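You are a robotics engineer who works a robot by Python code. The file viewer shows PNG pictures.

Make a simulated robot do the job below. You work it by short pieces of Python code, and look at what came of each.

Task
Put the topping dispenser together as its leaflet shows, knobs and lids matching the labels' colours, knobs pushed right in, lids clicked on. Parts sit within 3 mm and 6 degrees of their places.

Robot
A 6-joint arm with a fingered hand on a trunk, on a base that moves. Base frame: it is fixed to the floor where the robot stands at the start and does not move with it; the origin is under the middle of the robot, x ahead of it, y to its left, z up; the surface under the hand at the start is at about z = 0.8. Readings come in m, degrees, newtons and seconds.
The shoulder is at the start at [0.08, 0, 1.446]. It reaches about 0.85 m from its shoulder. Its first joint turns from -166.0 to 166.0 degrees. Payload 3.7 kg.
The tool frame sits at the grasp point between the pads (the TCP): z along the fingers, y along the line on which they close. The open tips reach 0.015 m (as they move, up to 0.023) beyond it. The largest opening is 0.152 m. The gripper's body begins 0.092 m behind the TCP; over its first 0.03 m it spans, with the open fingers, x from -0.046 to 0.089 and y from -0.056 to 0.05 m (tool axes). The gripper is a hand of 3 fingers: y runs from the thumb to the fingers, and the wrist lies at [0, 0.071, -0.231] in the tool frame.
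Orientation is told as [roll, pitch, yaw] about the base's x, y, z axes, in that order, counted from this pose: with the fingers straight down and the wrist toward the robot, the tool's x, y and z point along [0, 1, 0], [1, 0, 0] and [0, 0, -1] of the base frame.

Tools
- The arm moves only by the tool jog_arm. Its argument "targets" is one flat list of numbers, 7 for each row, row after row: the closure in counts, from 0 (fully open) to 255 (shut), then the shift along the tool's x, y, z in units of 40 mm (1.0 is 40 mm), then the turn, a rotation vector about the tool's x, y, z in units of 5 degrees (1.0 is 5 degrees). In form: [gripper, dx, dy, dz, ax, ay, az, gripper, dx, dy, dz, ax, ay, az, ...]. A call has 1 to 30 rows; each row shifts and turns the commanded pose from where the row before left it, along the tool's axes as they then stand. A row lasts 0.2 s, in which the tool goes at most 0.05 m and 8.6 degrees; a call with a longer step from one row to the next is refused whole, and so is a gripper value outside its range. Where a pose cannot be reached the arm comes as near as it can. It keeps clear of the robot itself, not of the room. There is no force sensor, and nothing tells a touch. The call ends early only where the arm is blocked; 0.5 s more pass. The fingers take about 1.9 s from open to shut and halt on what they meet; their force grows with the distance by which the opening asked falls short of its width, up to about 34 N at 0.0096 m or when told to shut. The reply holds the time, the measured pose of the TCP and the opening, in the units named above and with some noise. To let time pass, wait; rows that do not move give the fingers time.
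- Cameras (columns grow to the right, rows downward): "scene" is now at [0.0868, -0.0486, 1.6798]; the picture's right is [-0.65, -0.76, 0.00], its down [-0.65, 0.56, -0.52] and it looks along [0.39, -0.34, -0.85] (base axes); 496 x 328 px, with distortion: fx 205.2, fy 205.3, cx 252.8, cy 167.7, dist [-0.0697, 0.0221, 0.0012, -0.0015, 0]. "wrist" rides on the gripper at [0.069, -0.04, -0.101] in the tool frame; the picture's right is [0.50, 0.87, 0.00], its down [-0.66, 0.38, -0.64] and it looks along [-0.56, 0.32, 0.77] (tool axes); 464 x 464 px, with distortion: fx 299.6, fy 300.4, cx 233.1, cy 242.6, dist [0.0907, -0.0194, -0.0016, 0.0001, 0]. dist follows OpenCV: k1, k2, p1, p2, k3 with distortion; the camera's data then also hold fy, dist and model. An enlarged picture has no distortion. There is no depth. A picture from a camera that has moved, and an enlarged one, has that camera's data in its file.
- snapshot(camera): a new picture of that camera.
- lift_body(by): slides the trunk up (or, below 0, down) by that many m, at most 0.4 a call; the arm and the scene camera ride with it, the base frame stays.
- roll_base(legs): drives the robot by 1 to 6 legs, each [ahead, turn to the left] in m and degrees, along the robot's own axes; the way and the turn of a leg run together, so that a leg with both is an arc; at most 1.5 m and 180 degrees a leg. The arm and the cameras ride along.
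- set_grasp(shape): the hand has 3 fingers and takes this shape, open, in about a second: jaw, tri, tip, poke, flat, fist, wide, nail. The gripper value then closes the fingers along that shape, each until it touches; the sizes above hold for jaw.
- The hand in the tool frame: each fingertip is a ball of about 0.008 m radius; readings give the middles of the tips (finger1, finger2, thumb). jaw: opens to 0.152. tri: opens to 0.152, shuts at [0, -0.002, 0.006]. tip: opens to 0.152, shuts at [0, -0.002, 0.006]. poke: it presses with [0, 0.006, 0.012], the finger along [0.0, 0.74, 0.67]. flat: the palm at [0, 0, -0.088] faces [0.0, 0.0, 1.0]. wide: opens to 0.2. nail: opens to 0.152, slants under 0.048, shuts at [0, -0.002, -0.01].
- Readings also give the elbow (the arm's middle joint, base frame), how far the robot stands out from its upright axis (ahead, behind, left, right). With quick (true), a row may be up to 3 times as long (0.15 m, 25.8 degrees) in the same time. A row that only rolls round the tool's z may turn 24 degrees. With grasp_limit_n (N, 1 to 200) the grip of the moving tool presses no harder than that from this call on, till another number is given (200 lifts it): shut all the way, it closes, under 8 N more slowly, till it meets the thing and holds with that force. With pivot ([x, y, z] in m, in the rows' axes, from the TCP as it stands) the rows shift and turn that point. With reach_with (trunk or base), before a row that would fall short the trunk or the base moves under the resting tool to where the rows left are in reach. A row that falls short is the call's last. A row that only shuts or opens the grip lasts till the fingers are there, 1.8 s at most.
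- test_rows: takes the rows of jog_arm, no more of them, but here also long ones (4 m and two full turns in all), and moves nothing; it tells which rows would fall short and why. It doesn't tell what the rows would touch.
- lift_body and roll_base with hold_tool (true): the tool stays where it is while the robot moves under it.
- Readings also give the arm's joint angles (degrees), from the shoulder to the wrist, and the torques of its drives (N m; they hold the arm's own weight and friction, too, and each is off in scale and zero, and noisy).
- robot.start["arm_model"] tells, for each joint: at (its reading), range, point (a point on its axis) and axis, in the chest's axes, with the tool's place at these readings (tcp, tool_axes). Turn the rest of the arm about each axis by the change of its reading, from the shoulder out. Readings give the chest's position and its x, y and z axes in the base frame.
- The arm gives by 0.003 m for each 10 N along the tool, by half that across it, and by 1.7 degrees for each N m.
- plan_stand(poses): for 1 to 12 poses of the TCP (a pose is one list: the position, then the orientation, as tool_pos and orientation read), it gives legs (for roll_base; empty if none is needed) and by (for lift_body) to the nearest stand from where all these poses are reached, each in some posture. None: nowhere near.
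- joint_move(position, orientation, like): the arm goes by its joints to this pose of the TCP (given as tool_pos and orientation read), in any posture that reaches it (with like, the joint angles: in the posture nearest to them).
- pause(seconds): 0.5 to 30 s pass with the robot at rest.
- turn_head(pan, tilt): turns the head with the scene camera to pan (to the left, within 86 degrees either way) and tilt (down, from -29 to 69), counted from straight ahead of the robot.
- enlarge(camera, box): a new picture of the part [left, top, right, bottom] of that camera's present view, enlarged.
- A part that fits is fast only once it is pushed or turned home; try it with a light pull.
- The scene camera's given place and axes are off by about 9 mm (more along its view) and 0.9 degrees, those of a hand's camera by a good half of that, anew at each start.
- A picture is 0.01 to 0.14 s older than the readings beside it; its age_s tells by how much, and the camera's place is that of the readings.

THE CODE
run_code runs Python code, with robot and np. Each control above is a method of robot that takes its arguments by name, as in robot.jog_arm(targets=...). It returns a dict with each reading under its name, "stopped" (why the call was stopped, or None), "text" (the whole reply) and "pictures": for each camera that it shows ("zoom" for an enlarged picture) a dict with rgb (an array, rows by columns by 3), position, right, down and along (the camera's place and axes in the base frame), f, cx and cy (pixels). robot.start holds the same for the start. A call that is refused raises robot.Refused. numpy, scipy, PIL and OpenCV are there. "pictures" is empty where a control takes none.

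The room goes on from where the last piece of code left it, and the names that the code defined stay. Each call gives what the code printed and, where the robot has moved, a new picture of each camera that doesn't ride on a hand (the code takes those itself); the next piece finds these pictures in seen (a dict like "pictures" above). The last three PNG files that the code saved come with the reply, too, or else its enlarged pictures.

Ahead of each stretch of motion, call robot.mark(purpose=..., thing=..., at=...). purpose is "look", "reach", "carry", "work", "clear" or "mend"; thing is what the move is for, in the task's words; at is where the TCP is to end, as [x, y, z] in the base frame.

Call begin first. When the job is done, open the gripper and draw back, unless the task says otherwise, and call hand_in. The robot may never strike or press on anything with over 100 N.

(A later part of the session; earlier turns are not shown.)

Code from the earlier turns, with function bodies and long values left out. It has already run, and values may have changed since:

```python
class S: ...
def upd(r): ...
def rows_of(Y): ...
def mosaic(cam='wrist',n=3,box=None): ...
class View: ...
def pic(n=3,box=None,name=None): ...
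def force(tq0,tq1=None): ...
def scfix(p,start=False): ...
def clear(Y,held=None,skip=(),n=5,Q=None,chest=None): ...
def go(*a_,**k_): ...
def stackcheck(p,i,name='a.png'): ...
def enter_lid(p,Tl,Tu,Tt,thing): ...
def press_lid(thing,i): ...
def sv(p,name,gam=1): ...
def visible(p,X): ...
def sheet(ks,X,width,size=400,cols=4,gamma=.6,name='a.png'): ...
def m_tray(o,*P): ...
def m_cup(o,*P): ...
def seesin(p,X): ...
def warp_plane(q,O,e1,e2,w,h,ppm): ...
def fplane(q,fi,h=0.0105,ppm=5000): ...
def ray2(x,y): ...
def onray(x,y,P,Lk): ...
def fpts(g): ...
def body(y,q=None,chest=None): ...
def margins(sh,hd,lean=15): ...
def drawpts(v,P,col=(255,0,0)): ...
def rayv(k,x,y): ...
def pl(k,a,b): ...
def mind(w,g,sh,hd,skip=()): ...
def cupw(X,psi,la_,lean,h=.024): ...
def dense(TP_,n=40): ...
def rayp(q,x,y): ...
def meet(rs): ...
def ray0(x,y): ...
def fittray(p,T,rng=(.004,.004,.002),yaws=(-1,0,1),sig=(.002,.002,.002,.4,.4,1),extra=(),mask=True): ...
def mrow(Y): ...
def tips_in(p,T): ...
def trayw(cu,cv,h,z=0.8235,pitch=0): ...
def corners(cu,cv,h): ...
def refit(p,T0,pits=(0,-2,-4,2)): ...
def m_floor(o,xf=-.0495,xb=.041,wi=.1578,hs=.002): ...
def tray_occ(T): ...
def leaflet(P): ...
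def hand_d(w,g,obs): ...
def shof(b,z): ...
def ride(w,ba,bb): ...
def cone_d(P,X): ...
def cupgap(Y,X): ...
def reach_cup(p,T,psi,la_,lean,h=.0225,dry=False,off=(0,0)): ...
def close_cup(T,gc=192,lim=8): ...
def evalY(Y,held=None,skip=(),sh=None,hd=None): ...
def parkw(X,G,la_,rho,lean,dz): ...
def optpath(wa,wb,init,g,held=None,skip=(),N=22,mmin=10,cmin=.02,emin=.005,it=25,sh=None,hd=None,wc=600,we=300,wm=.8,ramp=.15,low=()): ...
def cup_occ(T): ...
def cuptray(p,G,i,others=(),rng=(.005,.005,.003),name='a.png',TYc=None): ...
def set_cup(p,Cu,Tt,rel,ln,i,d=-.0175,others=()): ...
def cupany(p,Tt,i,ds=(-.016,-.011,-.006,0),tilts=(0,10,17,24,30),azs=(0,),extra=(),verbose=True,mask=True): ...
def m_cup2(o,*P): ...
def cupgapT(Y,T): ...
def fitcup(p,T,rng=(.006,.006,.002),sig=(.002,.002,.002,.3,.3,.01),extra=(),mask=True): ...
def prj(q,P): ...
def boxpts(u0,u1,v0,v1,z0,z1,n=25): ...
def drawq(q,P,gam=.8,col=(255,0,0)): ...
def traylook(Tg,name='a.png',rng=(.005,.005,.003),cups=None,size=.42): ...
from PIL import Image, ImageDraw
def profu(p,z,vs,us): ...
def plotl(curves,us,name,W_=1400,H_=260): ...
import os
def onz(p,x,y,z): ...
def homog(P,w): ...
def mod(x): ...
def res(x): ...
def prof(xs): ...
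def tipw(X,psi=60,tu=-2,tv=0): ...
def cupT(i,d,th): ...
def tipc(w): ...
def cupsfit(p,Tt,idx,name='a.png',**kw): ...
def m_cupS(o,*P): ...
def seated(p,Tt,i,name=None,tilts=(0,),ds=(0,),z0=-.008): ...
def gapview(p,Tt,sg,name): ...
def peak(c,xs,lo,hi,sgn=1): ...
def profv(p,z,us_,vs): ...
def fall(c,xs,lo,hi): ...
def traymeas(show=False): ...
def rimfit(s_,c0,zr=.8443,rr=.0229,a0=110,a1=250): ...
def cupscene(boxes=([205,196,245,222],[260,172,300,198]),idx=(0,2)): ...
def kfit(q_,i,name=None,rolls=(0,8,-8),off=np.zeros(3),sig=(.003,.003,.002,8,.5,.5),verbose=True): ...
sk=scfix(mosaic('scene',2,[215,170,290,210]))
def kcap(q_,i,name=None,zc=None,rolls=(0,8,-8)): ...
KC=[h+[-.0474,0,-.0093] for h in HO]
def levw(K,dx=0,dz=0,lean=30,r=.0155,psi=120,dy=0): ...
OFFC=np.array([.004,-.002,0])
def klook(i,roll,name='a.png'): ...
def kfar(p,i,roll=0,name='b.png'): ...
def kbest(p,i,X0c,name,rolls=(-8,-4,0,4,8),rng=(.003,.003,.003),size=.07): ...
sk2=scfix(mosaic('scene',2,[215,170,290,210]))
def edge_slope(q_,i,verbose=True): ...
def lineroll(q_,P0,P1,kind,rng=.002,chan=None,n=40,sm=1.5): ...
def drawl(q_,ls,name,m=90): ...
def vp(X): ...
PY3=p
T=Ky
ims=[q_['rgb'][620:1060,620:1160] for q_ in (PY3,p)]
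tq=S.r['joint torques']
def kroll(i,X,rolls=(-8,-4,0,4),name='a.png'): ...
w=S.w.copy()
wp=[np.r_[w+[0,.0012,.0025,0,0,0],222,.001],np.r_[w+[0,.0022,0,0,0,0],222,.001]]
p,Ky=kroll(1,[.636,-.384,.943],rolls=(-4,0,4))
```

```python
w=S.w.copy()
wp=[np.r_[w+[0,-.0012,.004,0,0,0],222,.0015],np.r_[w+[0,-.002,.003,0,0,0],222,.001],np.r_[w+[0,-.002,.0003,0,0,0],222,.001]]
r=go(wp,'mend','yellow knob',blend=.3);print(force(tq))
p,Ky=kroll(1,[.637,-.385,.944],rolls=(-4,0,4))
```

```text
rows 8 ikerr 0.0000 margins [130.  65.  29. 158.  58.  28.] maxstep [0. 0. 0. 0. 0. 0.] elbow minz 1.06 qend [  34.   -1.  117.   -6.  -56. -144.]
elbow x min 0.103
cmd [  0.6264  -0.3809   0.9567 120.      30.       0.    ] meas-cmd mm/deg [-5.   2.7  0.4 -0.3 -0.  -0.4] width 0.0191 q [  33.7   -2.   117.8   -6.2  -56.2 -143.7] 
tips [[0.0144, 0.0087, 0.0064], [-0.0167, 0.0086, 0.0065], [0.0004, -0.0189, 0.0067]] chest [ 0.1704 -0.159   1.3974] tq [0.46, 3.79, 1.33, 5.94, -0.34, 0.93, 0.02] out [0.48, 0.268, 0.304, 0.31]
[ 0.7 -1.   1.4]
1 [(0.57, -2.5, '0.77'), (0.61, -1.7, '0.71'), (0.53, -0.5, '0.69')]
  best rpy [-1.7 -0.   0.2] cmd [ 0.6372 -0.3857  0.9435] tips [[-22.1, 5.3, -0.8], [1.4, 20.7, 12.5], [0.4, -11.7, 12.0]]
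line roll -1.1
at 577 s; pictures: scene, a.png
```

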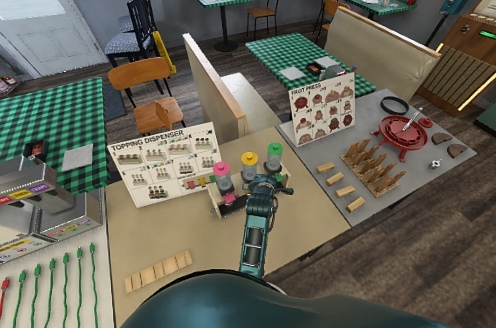

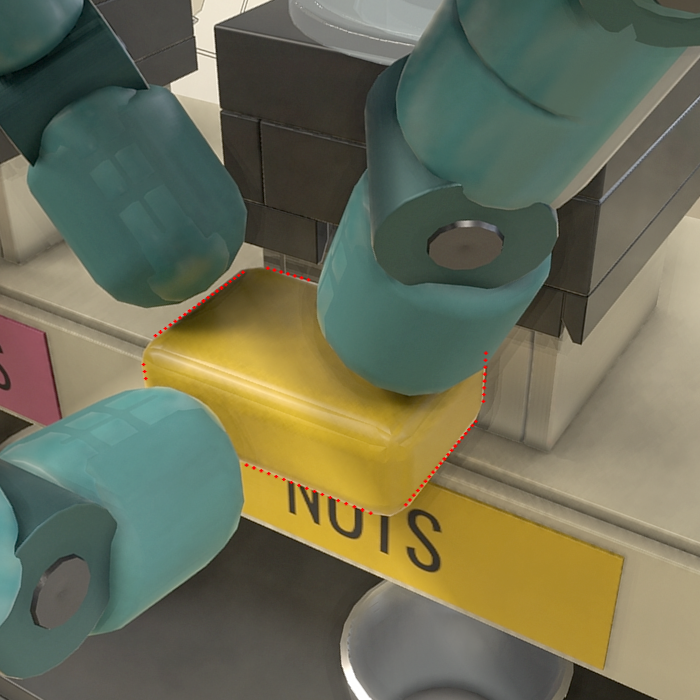

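```python
w=S.w.copy()
wp=[np.r_[w+[.0003,0,.004,0,0,0],222,.001],np.r_[w+[0,0,.011,0,0,0],222,.003]]
r=go(wp,'clear','yellow knob',blend=.3)
p,Ky=kroll(1,[.638,-.385,.944],rolls=(-8,-4,0,4))
```

```text
rows 7 ikerr 0.0000 margins [130.  65.  28. 158.  56.  28.] maxstep [0. 0. 1. 0. 1. 0.] elbow minz 1.06 qend [  34.   -0.  119.   -5.  -59. -144.]
elbow x min 0.104
cmd [  0.6264  -0.3809   0.9677 120.      30.       0.    ] meas-cmd mm/deg [-4.6  2.3 -0.7 -0.3 -0.1 -0.5] width 0.0187 q [  33.9   -1.3  119.6   -5.9  -58.6 -144.3] 
tips [[0.0144, 0.0087, 0.0064], [-0.0144, 0.0095, 0.0066], [0.0002, -0.0181, 0.0066]] chest [ 0.1707 -0.1592  1.3973] tq [0.44, 5.39, 2.03, 6.42, -0.11, 1.25, -0.03] out [0.48, 0.268, 0.304, 0.312]
1 [(0.54, -3.2, '0.80'), (0.59, -2.6, '0.79'), (0.59, -1.1, '0.64'), (0.53, 2.3, '0.68')]
  best rpy [-2.6  0.2  0.1] cmd [ 0.6367 -0.3849  0.9454] tips [[-21.6, 4.5, 8.4], [-0.2, 19.6, 20.3], [0.7, -11.6, 21.1]]
line roll -0.5
at 579 s; pictures: scene, a.png
```

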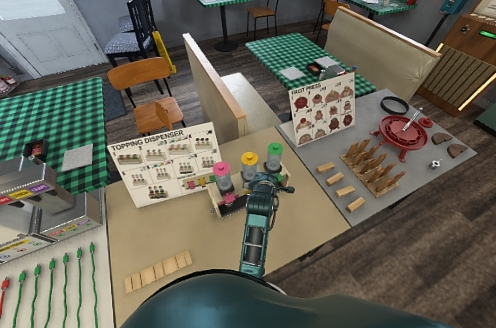

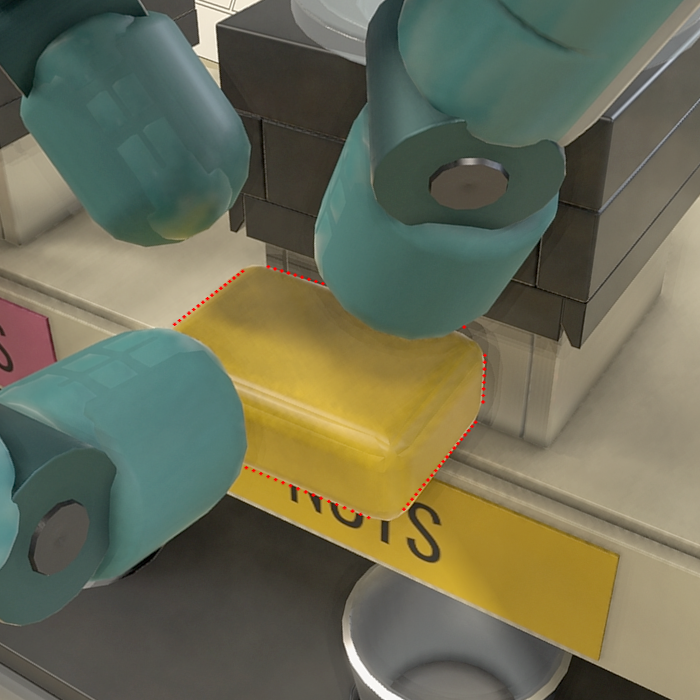

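```python
w=S.w.copy();e=np.r_[.627,-.2735,.9645,120,30,0]
wp=[np.r_[w+[-.010,.006,.008,0,0,0],222,.008],np.r_[(w+e)/2+[-.014,0,.014,0,0,0],222,.025],np.r_[e+[-.005,-.005,.008,0,0,0],222,.02],np.r_[e,222,.003]]
Y=go(wp,'mend','pink knob',dry=True,blend=.4);clear(np.array(Y)-np.r_[OFFC,0,0,0,0],n=5)
r=go(wp,'mend','pink knob',blend=.4)
p,Kp=kroll(0,[.639,-.278,.944],rolls=(-8,-4,0))
```

```text
rows 11 ikerr 0.0000 margins [130.  58.  19. 138.  50.  27.] maxstep [5. 2. 3. 4. 1. 4.] elbow minz 1.05 qend [  12.   -8.  126.  -26.  -64. -123.]
elbow x min 0.069
clear: ['k0/finger 2@11', 'k1/finger 3@0', 't0/finger 11@11', 't1/finger 12@0', 'h0/finger 16@11']
rows 11 ikerr 0.0000 margins [130.  58.  19. 138.  50.  27.] maxstep [5. 2. 3. 4. 1. 4.] elbow minz 1.05 qend [  12.   -8.  126.  -26.  -64. -123.]
elbow x min 0.069
cmd [  0.627   -0.2735   0.9645 120.      30.       0.    ] meas-cmd mm/deg [-4.5  2.1 -1.  -0.3 -0.2 -0.4] width 0.0182 q [  11.4   -8.5  126.3  -27.1  -63.9 -122.5] 
tips [[0.0144, 0.0087, 0.0064], [-0.0144, 0.0095, 0.0066], [0.0002, -0.0181, 0.0066]] chest [ 0.1708 -0.1592  1.3973] tq [0.28, 3.73, 1.6, 5.92, -0.4, 1.38, 0.1] out [0.479, 0.268, 0.304, 0.304]
0 [(0.94, -8.7, '0.41'), (0.9, -7.5, '0.19'), (0.91, -7.1, '0.22')]
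  best rpy [-8.7 -0.  -0. ] cmd [ 0.6379 -0.2773  0.9439] tips [[-22.2, 4.2, 6.7], [-0.8, 19.3, 18.7], [0.1, -11.9, 19.4]]
line roll -7.5
at 581 s; pictures: scene, a.png
```

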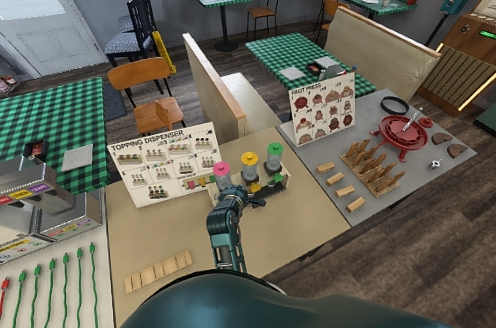

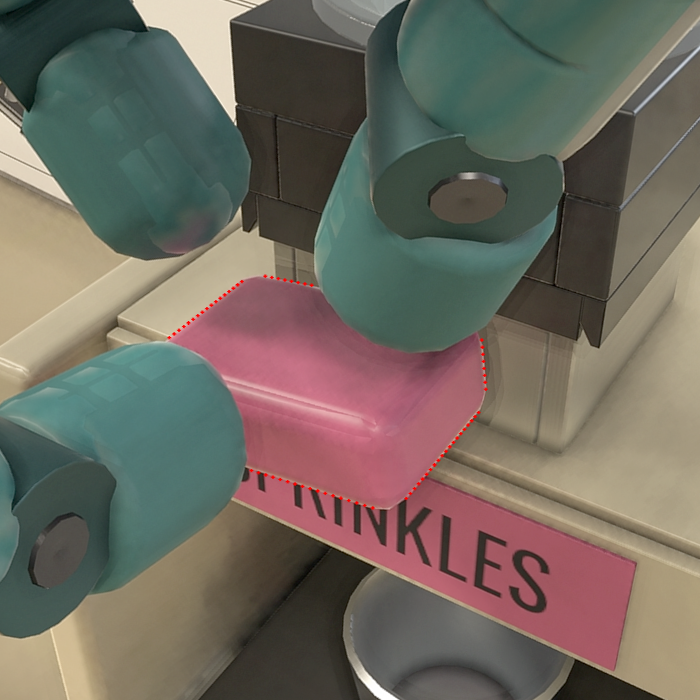

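```python
w=S.w.copy();tq=S.r['joint torques']
wp=[np.r_[w+[.0003,.001,-.003,0,0,0],222,.0015],np.r_[w+[.0006,.001,-.0078,0,0,0],222,.001]]
r=go(wp,'mend','pink knob',blend=.3);print(force(tq))
p,Kp=kroll(0,[.638,-.2775,.944],rolls=(-4,0,4))
```

```text
rows 8 ikerr 0.0000 margins [152.  58.  21. 137.  51.  49.] maxstep [0. 0. 0. 0. 0. 0.] elbow minz 1.05 qend [  12.   -8.  124.  -27.  -62. -122.]
elbow x min 0.066
cmd [  0.6276  -0.2725   0.9567 120.      30.       0.    ] meas-cmd mm/deg [-4.1  3.7  0.  -0.3 -0.1 -0.5] width 0.0182 q [  10.7   -8.9  124.9  -28.1  -62.5 -120.9] 
tips [[0.0144, 0.0087, 0.0064], [-0.0144, 0.0095, 0.0066], [0.0002, -0.0181, 0.0066]] chest [ 0.1706 -0.1592  1.3973] tq [0.02, 3.84, 2.31, 6.58, -0.58, 1.21, 0.02] out [0.48, 0.268, 0.304, 0.304]
[ 2.5 -0.4 -2.3]
0 [(0.86, 2.2, '0.46'), (0.86, 2.4, '0.45'), (0.88, 2.7, '0.50')]
  best rpy [ 2.7 -0.1  0.1] cmd [ 0.637  -0.28    0.9441] tips [[-20.8, 7.9, -1.3], [0.7, 22.9, 10.7], [1.5, -8.3, 11.4]]
line roll 4.0
at 583 s; pictures: scene, a.png
```

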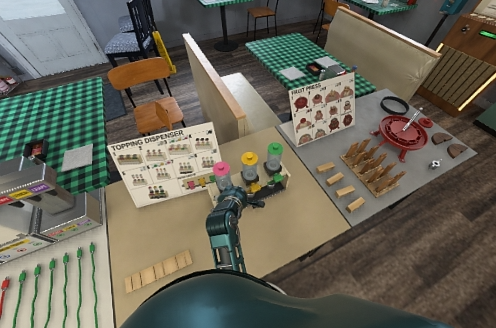

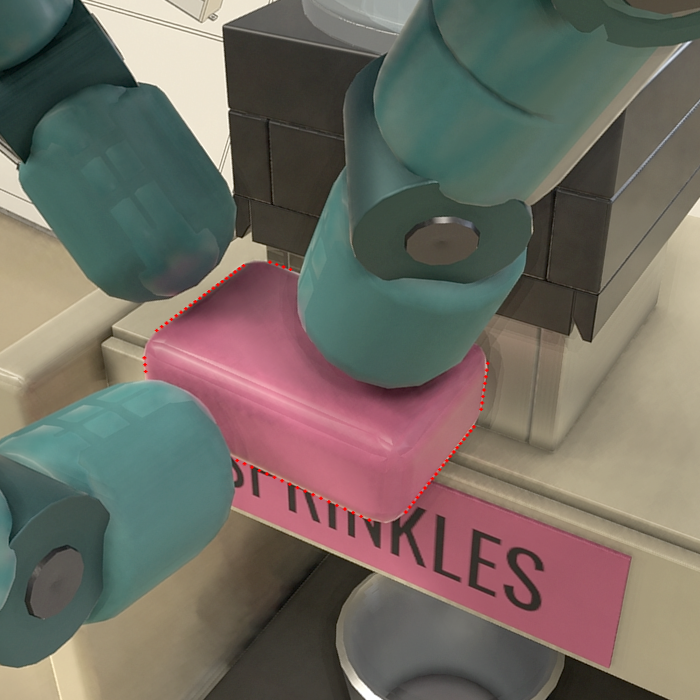

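```python
w=S.w.copy()
wp=[np.r_[w+[0,-.0015,.004,0,0,0],222,.0015],np.r_[w+[0,-.0027,.003,0,0,0],222,.001],np.r_[w+[0,-.0027,.0002,0,0,0],222,.001]]
r=go(wp,'mend','pink knob',blend=.3);print(force(tq))
p,Kp=kroll(0,[.638,-.279,.944],rolls=(-4,0,4))
```

```text
rows 8 ikerr 0.0000 margins [152.  58.  22. 137.  52.  49.] maxstep [0. 0. 0. 0. 0. 0.] elbow minz 1.05 qend [  12.   -8.  124.  -26.  -62. -122.]
elbow x min 0.067
cmd [  0.6276  -0.2752   0.9569 120.      30.       0.    ] meas-cmd mm/deg [-4.7  1.4 -0.9 -0.3 -0.  -0.4] width 0.0185 q [  11.5   -8.8  124.8  -27.5  -62.2 -121.6] 
tips [[0.0144, 0.0087, 0.0064], [-0.0163, 0.01, 0.0058], [0.0002, -0.0181, 0.0066]] chest [ 0.1704 -0.159   1.3974] tq [0.32, 2.39, 1.56, 5.53, -0.7, 1.03, 0.06] out [0.48, 0.268, 0.304, 0.304]
[ 1.3 -0.2  0.7]
0 [(0.59, -1.2, '0.74'), (0.63, -1.0, '0.67'), (0.62, -0.8, '0.70')]
  best rpy [-1.  -0.1  0.2] cmd [ 0.6368 -0.2808  0.9441] tips [[-20.6, 6.1, -1.2], [1.7, 22.5, 12.1], [1.7, -10.1, 11.5]]
line roll 0.2
at 585 s; pictures: scene, a.png
```

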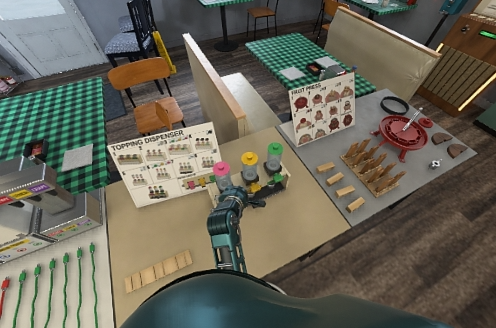

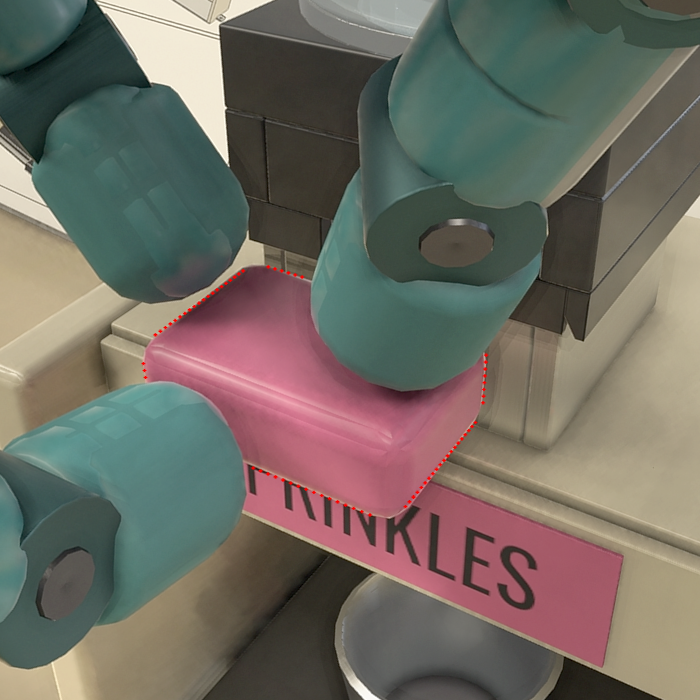

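```python
w=S.w.copy()
wp=[np.r_[w+[.0003,0,.004,0,0,0],222,.001],np.r_[w+[0,0,.011,0,0,0],222,.003]]
r=go(wp,'clear','pink knob',blend=.3)
p,Kp=kroll(0,[.637,-.280,.944],rolls=(-4,0,4))
sk4=scfix(mosaic('scene',2,[215,170,290,210]))
ims=[]
for q_ in (sk,sk4):
    row=[]
    for i in (1,2):
        View(q_,KC[i]+[.012,0,0],.08,size=600,gamma=.8).save('t.png');row.append(np.array(Image.open('t.png')))
    ims.append(np.hstack(row))
os.remove('t.png');Image.fromarray(np.vstack(ims)).save('b.png')
```

```text
rows 7 ikerr 0.0000 margins [152.  58.  21. 138.  51.  48.] maxstep [0. 0. 1. 0. 1. 0.] elbow minz 1.05 qend [  12.   -7.  126.  -26.  -64. -124.]
elbow x min 0.067
cmd [  0.6276  -0.2752   0.9679 120.      30.       0.    ] meas-cmd mm/deg [-4.1  2.3 -2.3 -0.3 -0.1 -0.5] width 0.0196 q [  11.6   -8.3  126.5  -26.9  -64.1 -122.8] 
tips [[0.0144, 0.0087, 0.0064], [-0.0163, 0.01, 0.0058], [0.0002, -0.0181, 0.0066]] chest [ 0.1707 -0.1592  1.3973] tq [0.06, 3.34, 1.83, 6.78, -0.49, 1.21, 0.05] out [0.48, 0.268, 0.304, 0.304]
0 [(0.55, -1.5, '0.76'), (0.52, -0.8, '0.71'), (0.56, 0.1, '0.65')]
  best rpy [0.1 0.1 0.2] cmd [ 0.6378 -0.28    0.9461] tips [[-21.5, 5.3, 7.9], [0.8, 21.8, 21.2], [0.8, -10.8, 20.6]]
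line roll 0.3
at 587 s; pictures: scene, a.png, b.png
```

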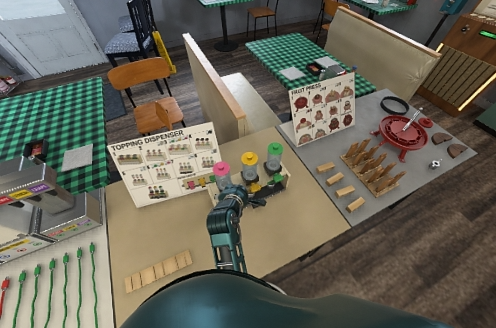

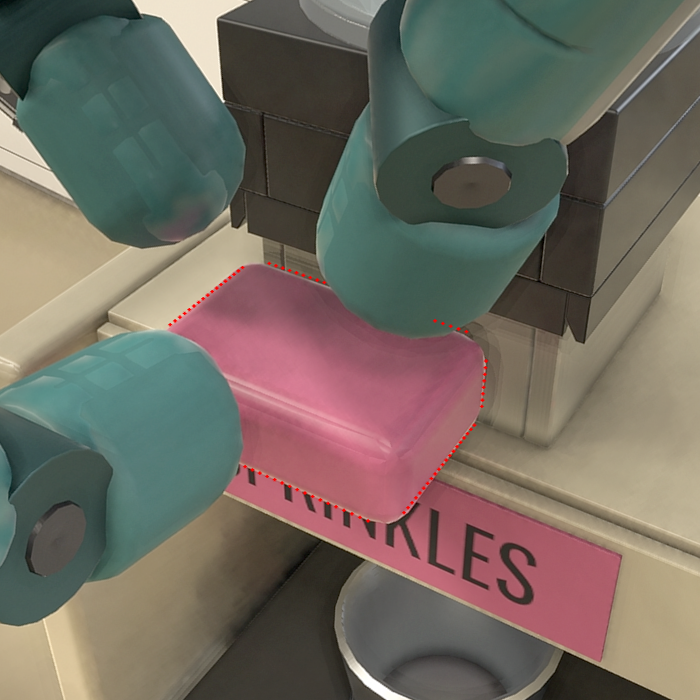

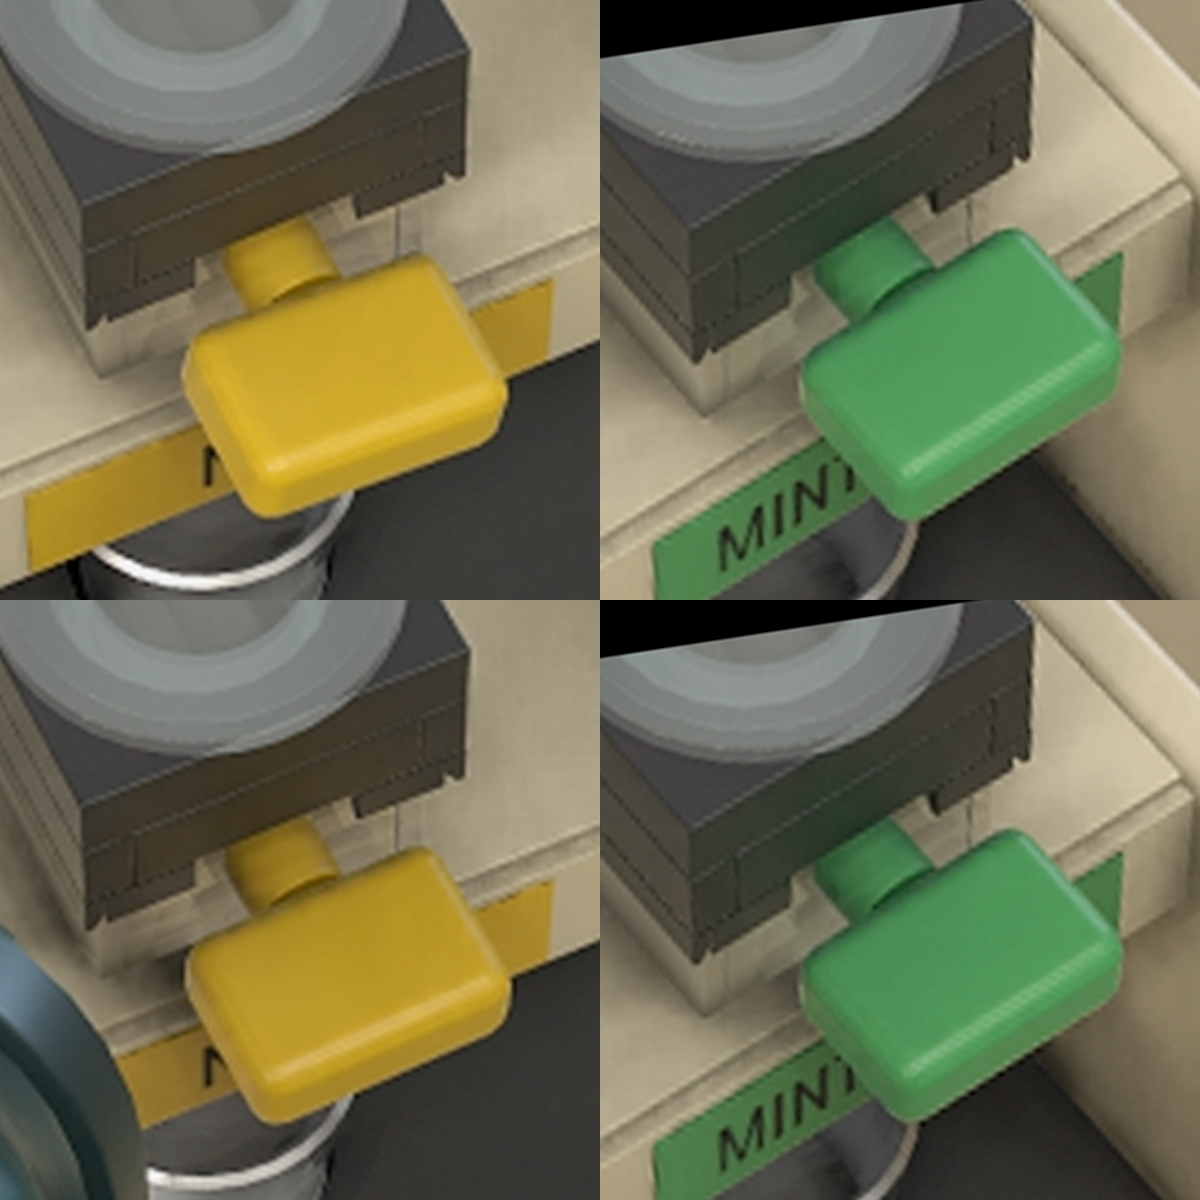

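```python
w=S.w.copy()
wp=[np.r_[w+[-.015,0,.008,0,0,0],215,.01],[.56,-.31,.965,112,22,0,140,.03],[.49,-.36,.93,95,12,0,30,.03],[.455,-.385,.915,85,8,0,0,.02]]
Y=go(wp,'clear','knobs',dry=True,blend=.5);mrow(Y);clear(np.array(Y)[2:]-np.r_[OFFC,0,0,0,0],n=6);print(np.round(Y[:,[0,1,2,6]],3).tolist())
print(robot.test_rows(targets=[float(x) for x in np.ravel(rows_of(Y))])['text'])
```

```text
rows 13 ikerr 0.0000 margins [124.  56.  14. 137.  28.  41.] maxstep [3. 1. 2. 1. 3. 2.] elbow minz 1.05 qend [  40.   -8.  125.  -27.  -87. -129.]
elbow x min 0.058
[20, 19, 17, 16, 15, 14, 14, 14, 15, 16, 18, 19, 20, 21]
clear: ['k0/finger 14@0', 't0/finger 21@0', 'h0/finger 28@0', 'k1/finger 42@3', 't0/palm 42@0', 'top/finger 49@0']
[[0.628, -0.275, 0.968, 222.0], [0.624, -0.275, 0.97, 220.211], [0.615, -0.275, 0.974, 216.042], [0.602, -0.282, 0.974, 199.642], [0.585, -0.294, 0.97, 175.456], [0.568, -0.305, 0.967, 151.27], [0.552, -0.316, 0.961, 127.084], [0.536, -0.327, 0.953, 102.898], [0.521, -0.338, 0.945, 78.712], [0.506, -0.349, 0.938, 54.526], [0.49, -0.36, 0.93, 31.941], [0.476, -0.37, 0.924, 17.92], [0.462, -0.38, 0.918, 5.724], [0.455, -0.385, 0.915, 0.0]]
every row is in reach
fingertips at the last pose, as now bent (base frame): [[0.307, -0.486, 0.907], [0.335, -0.497, 0.911], [0.311, -0.516, 0.909]]
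at 587 s; pictures: scene
```

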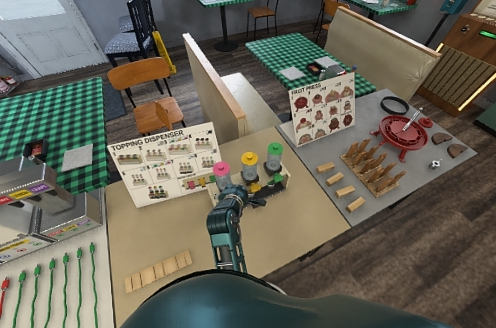

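```python
r=go(wp,'clear','knobs',blend=.5)
sk5=scfix(mosaic('scene',2,[215,170,290,210]))
for i in range(3): kcap(sk5,i,rolls=(-4,0,4))
m=traymeas();cupscene(([205,196,245,222],[235,185,275,211],[260,172,300,198]),(0,1,2))
ims=[]
for q_ in (sk2,sk5):
    row=[]
    for i in (0,1,2):
        View(q_,KC[i]+[.012,0,0],.075,size=520,gamma=.8).save('t.png');row.append(np.array(Image.open('t.png')))
    ims.append(np.hstack(row))
os.remove('t.png');Image.fromarray(np.vstack(ims)).save('a.png')
p=pic(4);Image.fromarray((255*(p['rgb'][::-1,::-1]/255.)**.7).astype(np.uint8)[:1000]).save('b.png')
sc=scfix(mosaic('scene',3,[200,135,305,240]));sv(sc,'c.png',.75)
```

```text
rows 13 ikerr 0.0000 margins [124.  56.  14. 137.  28.  41.] maxstep [3. 1. 2. 1. 3. 2.] elbow minz 1.05 qend [  40.   -8.  125.  -27.  -87. -129.]
elbow x min 0.058
cmd [ 0.455 -0.385  0.915 85.     8.     0.   ] meas-cmd mm/deg [-3.   1.6 -0.3 -0.1 -0.2 -0.1] width 0.1084 q [  40.    -8.5  125.8  -27.1  -86.9 -129. ] 
tips [[0.0551, 0.0325, 0.0067], [-0.0553, 0.0326, 0.0076], [0.0004, -0.064, 0.0066]] chest [ 0.1708 -0.1593  1.3973] tq [0.4, 2.85, 1.96, 6.03, -0.49, 0.98, 0.01] out [0.36, 0.268, 0.304, 0.307]
0 roll -1.3 knob-cap mm [-1.9  0.2 -0.3] cap-HO [ 0.4  0.3 -2. ] |   n 179/253 med 0.47 |   n 111/155 med 0.55
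1 roll -1.9 knob-cap mm [-1.2  0.3 -0.3] cap-HO [-1.5  0.  -0.1] |   n 241/255 med 0.22 | ]  n 89/145 med 0.30
2 roll -3.5 knob-cap mm [-0.9  0.  -0.3] cap-HO [-3.1  1.7  2.7] |   n 175/191 med 0.19 |   n 103/145 med 0.42
strip left [10.46 10.53] right [9.41 9.38] right gap 1.86
cup 0 rim centre [ 0.6832 -0.2757] n 20 res 0.06 u behind floor edge 51.4 v off 1.3
cup 1 rim centre [ 0.6821 -0.3831] n 22 res 0.03 u behind floor edge 50.7 v off -1.1
cup 2 rim centre [ 0.6821 -0.4881] n 28 res 0.05 u behind floor edge 50.2 v off -1.1
c.png (924, 1101, 3) scene [ 0.273 -0.194  1.637]
at 590 s; pictures: scene, a.png, b.png, c.png
```

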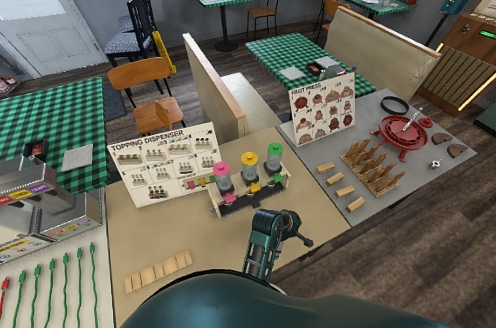

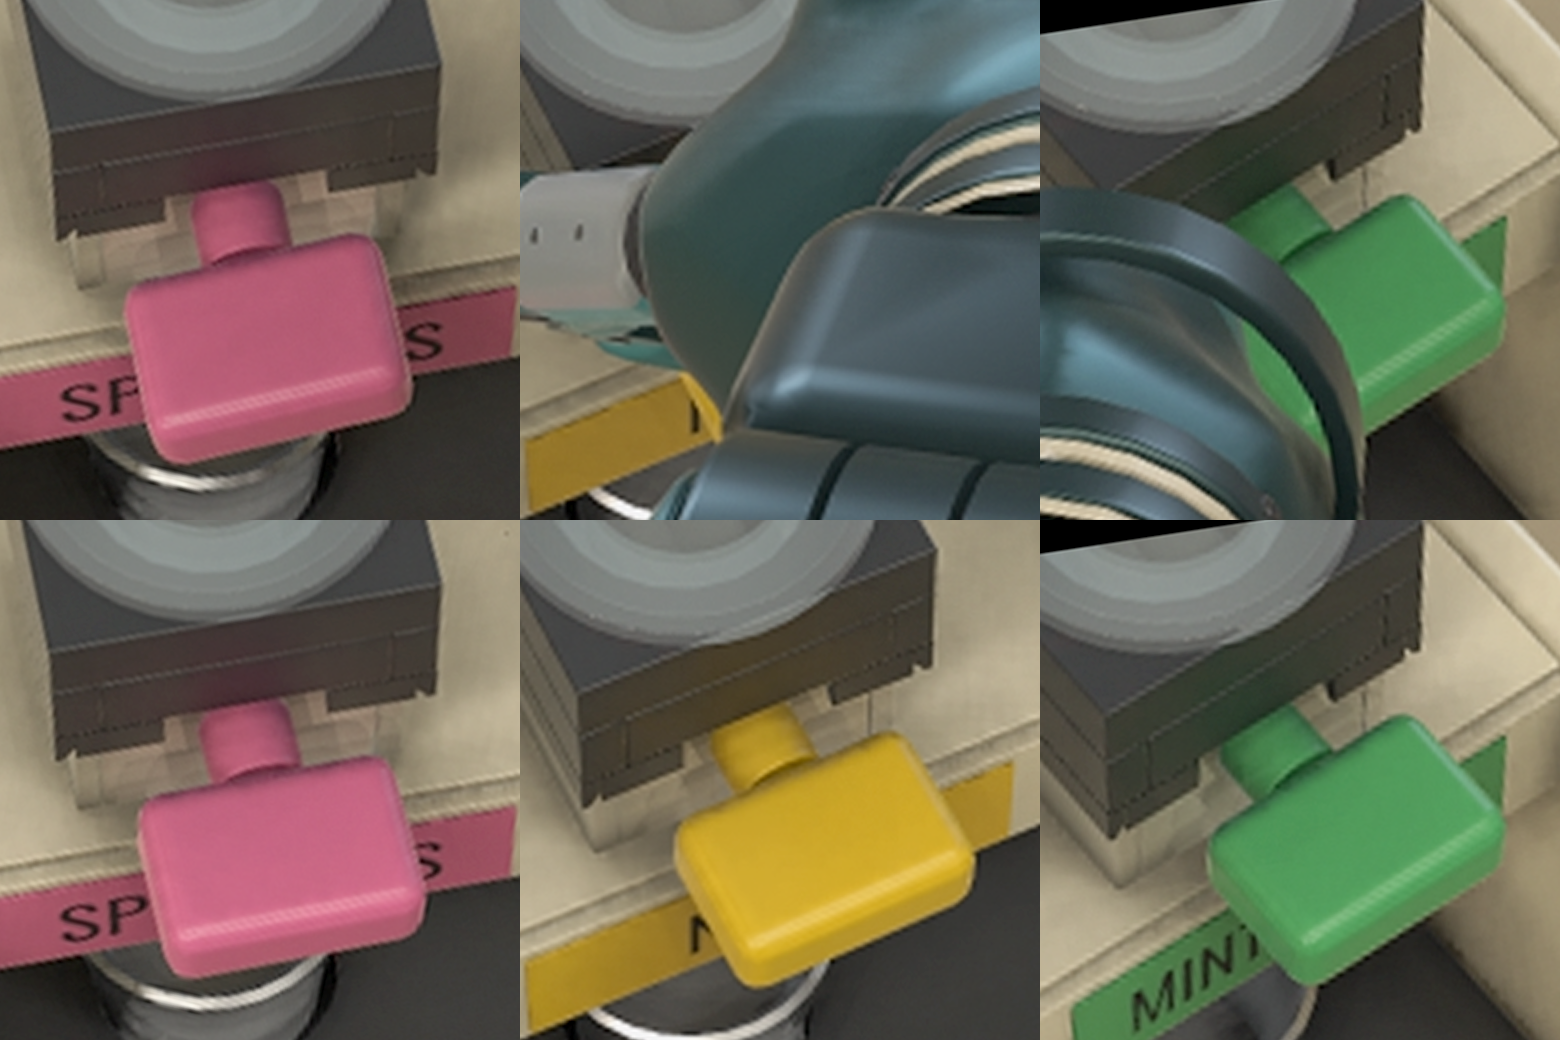

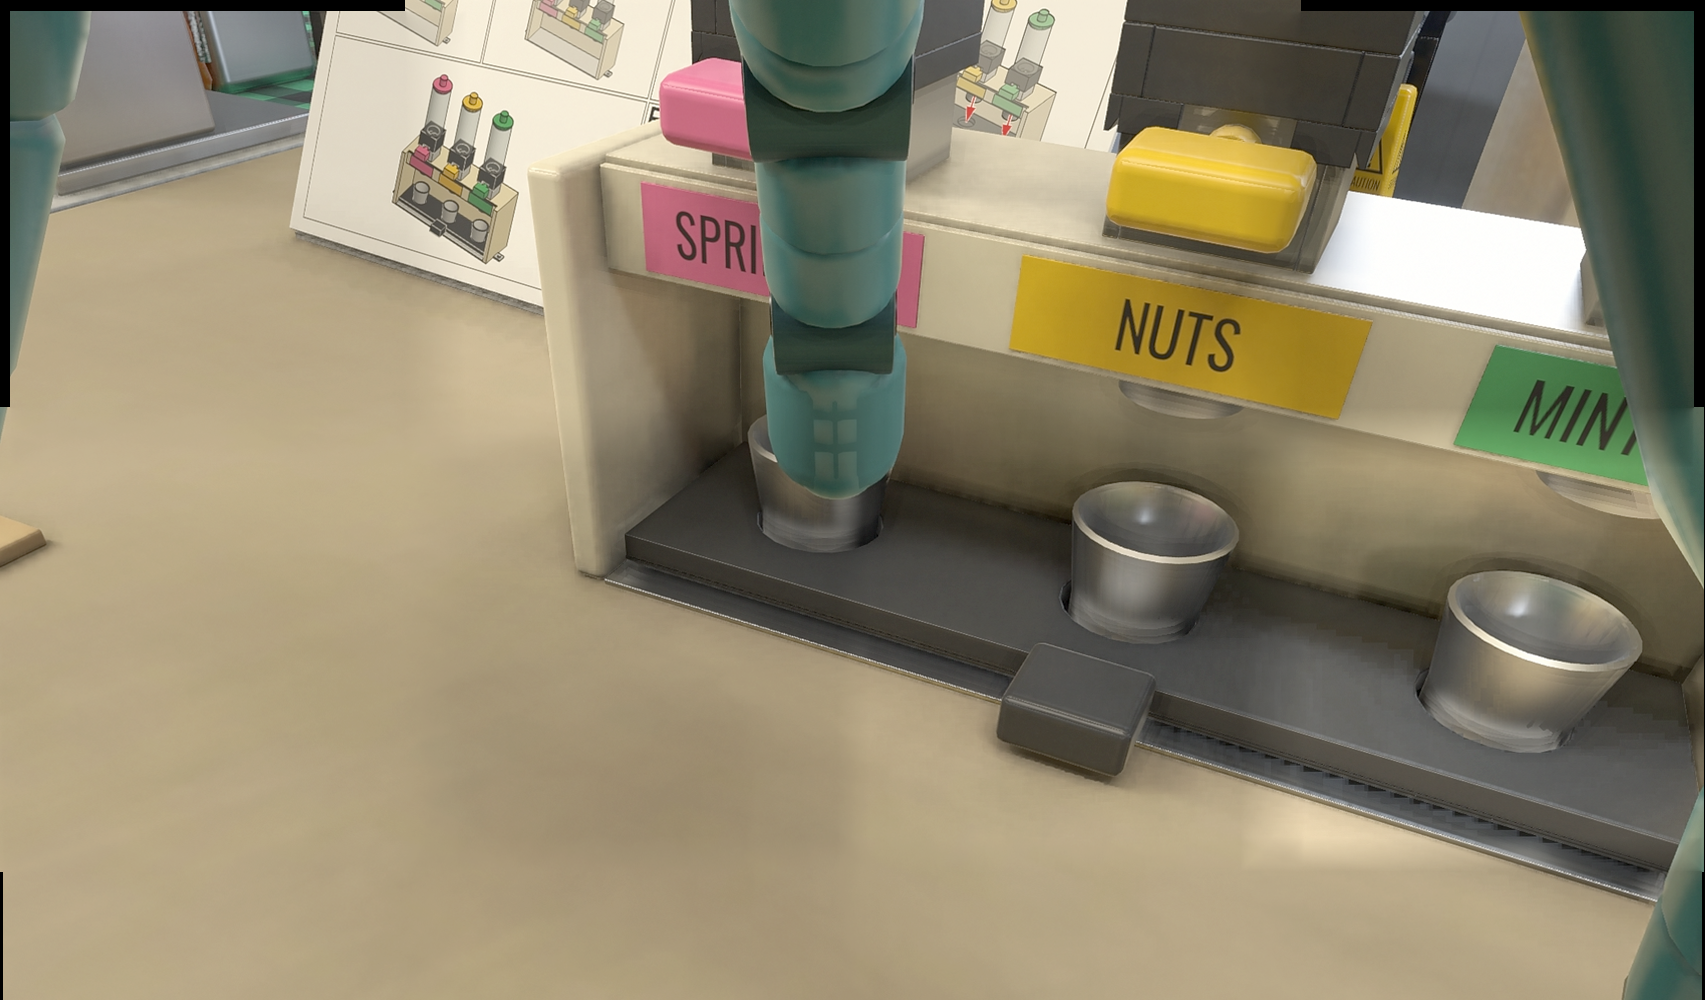

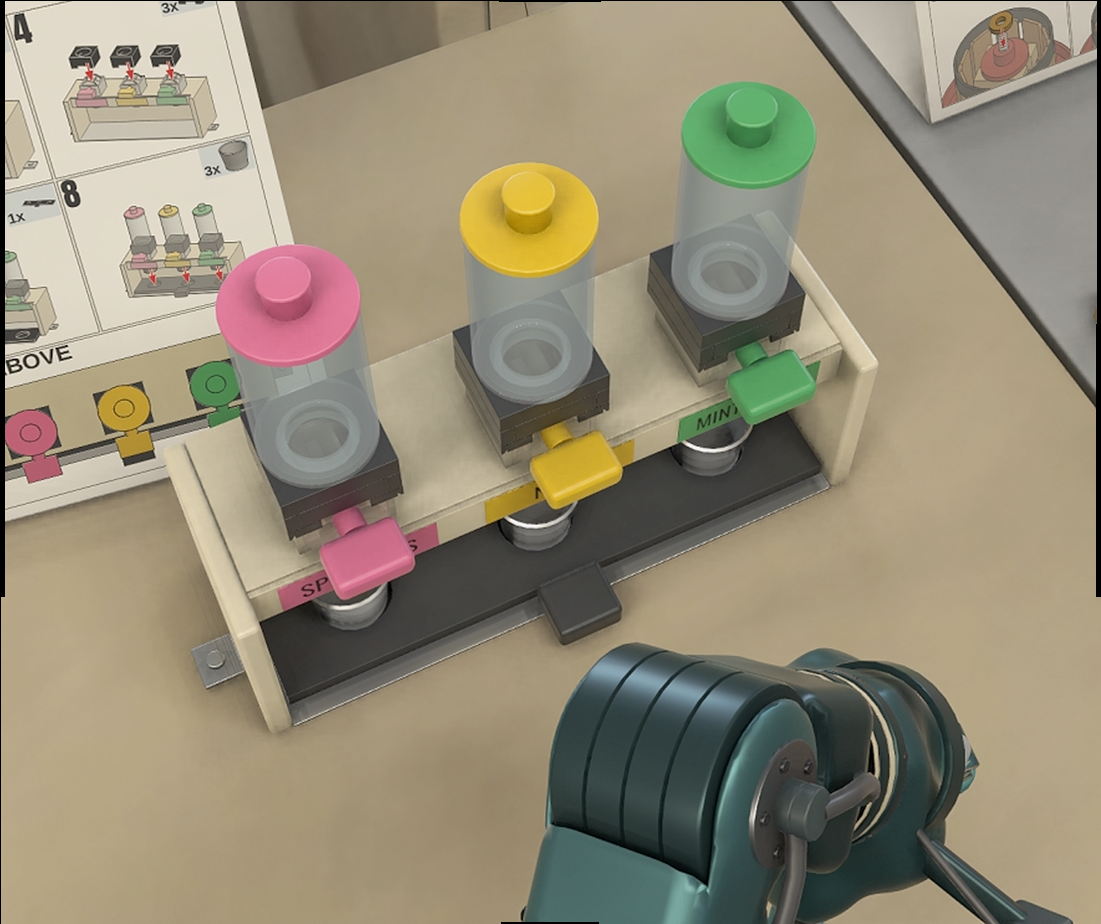

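```python
r=robot.pause(seconds=3);upd(r);print(r['gripper_width'],r['tool_pos'])
sk6=scfix(mosaic('scene',2,[215,170,290,210]))
for i in range(3): kfit(sk6,i,rolls=(-4,0,4),sig=(.003,.003,.0005,8,.5,1.5))
m=traymeas()
full=scfix(mosaic('scene',3,[60,90,380,328]));sv(full,'b.png',.8)
```

```text
0.1508 [0.3177, -0.5002, 0.9144]
0 rpy [-3.5 -0.  -1. ] centre-nominal [-1.7  0.6 -2. ] 0.5 0.7]  n 123/159 med 0.43
1 rpy [-1.  -0.   0.3] centre-nominal [-2.   0.2 -2. ]  0.5 0.9]  n 98/146 med 0.42
2 rpy [-4.1 -0.  -0.9] centre-nominal [-2.8  0.7  0.2] 0.5 0.8]  n 102/147 med 0.31
strip left [10.47 10.52] right [9.4  9.39] right gap 1.80
b.png (925, 1329, 3) scene [ 0.272 -0.194  1.637]
at 593 s; pictures: scene, a.png, b.png
```

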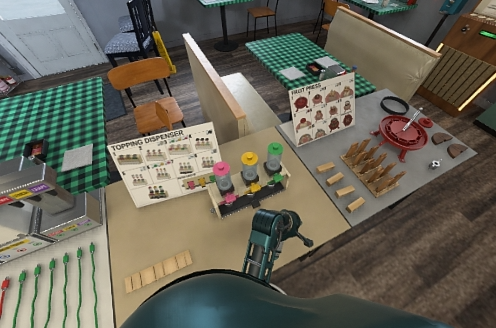

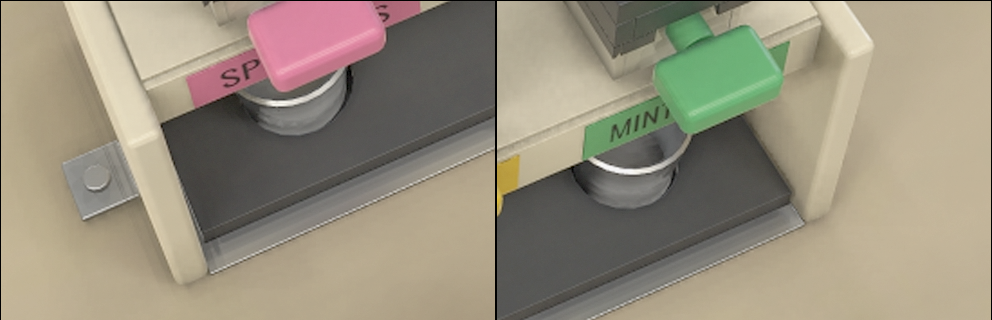

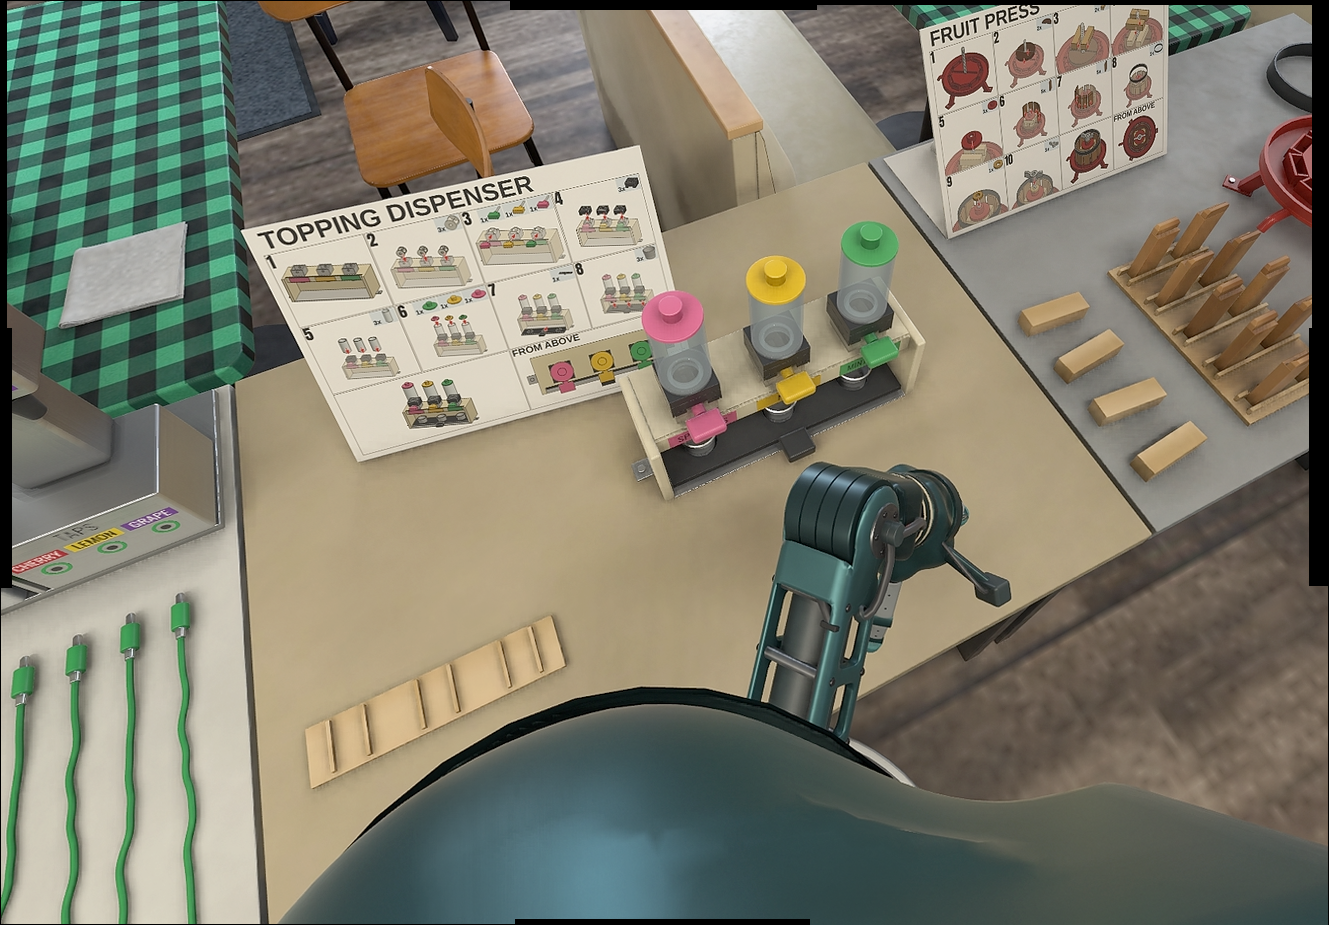

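Request:
hand_in()

```text
Handed in.
```

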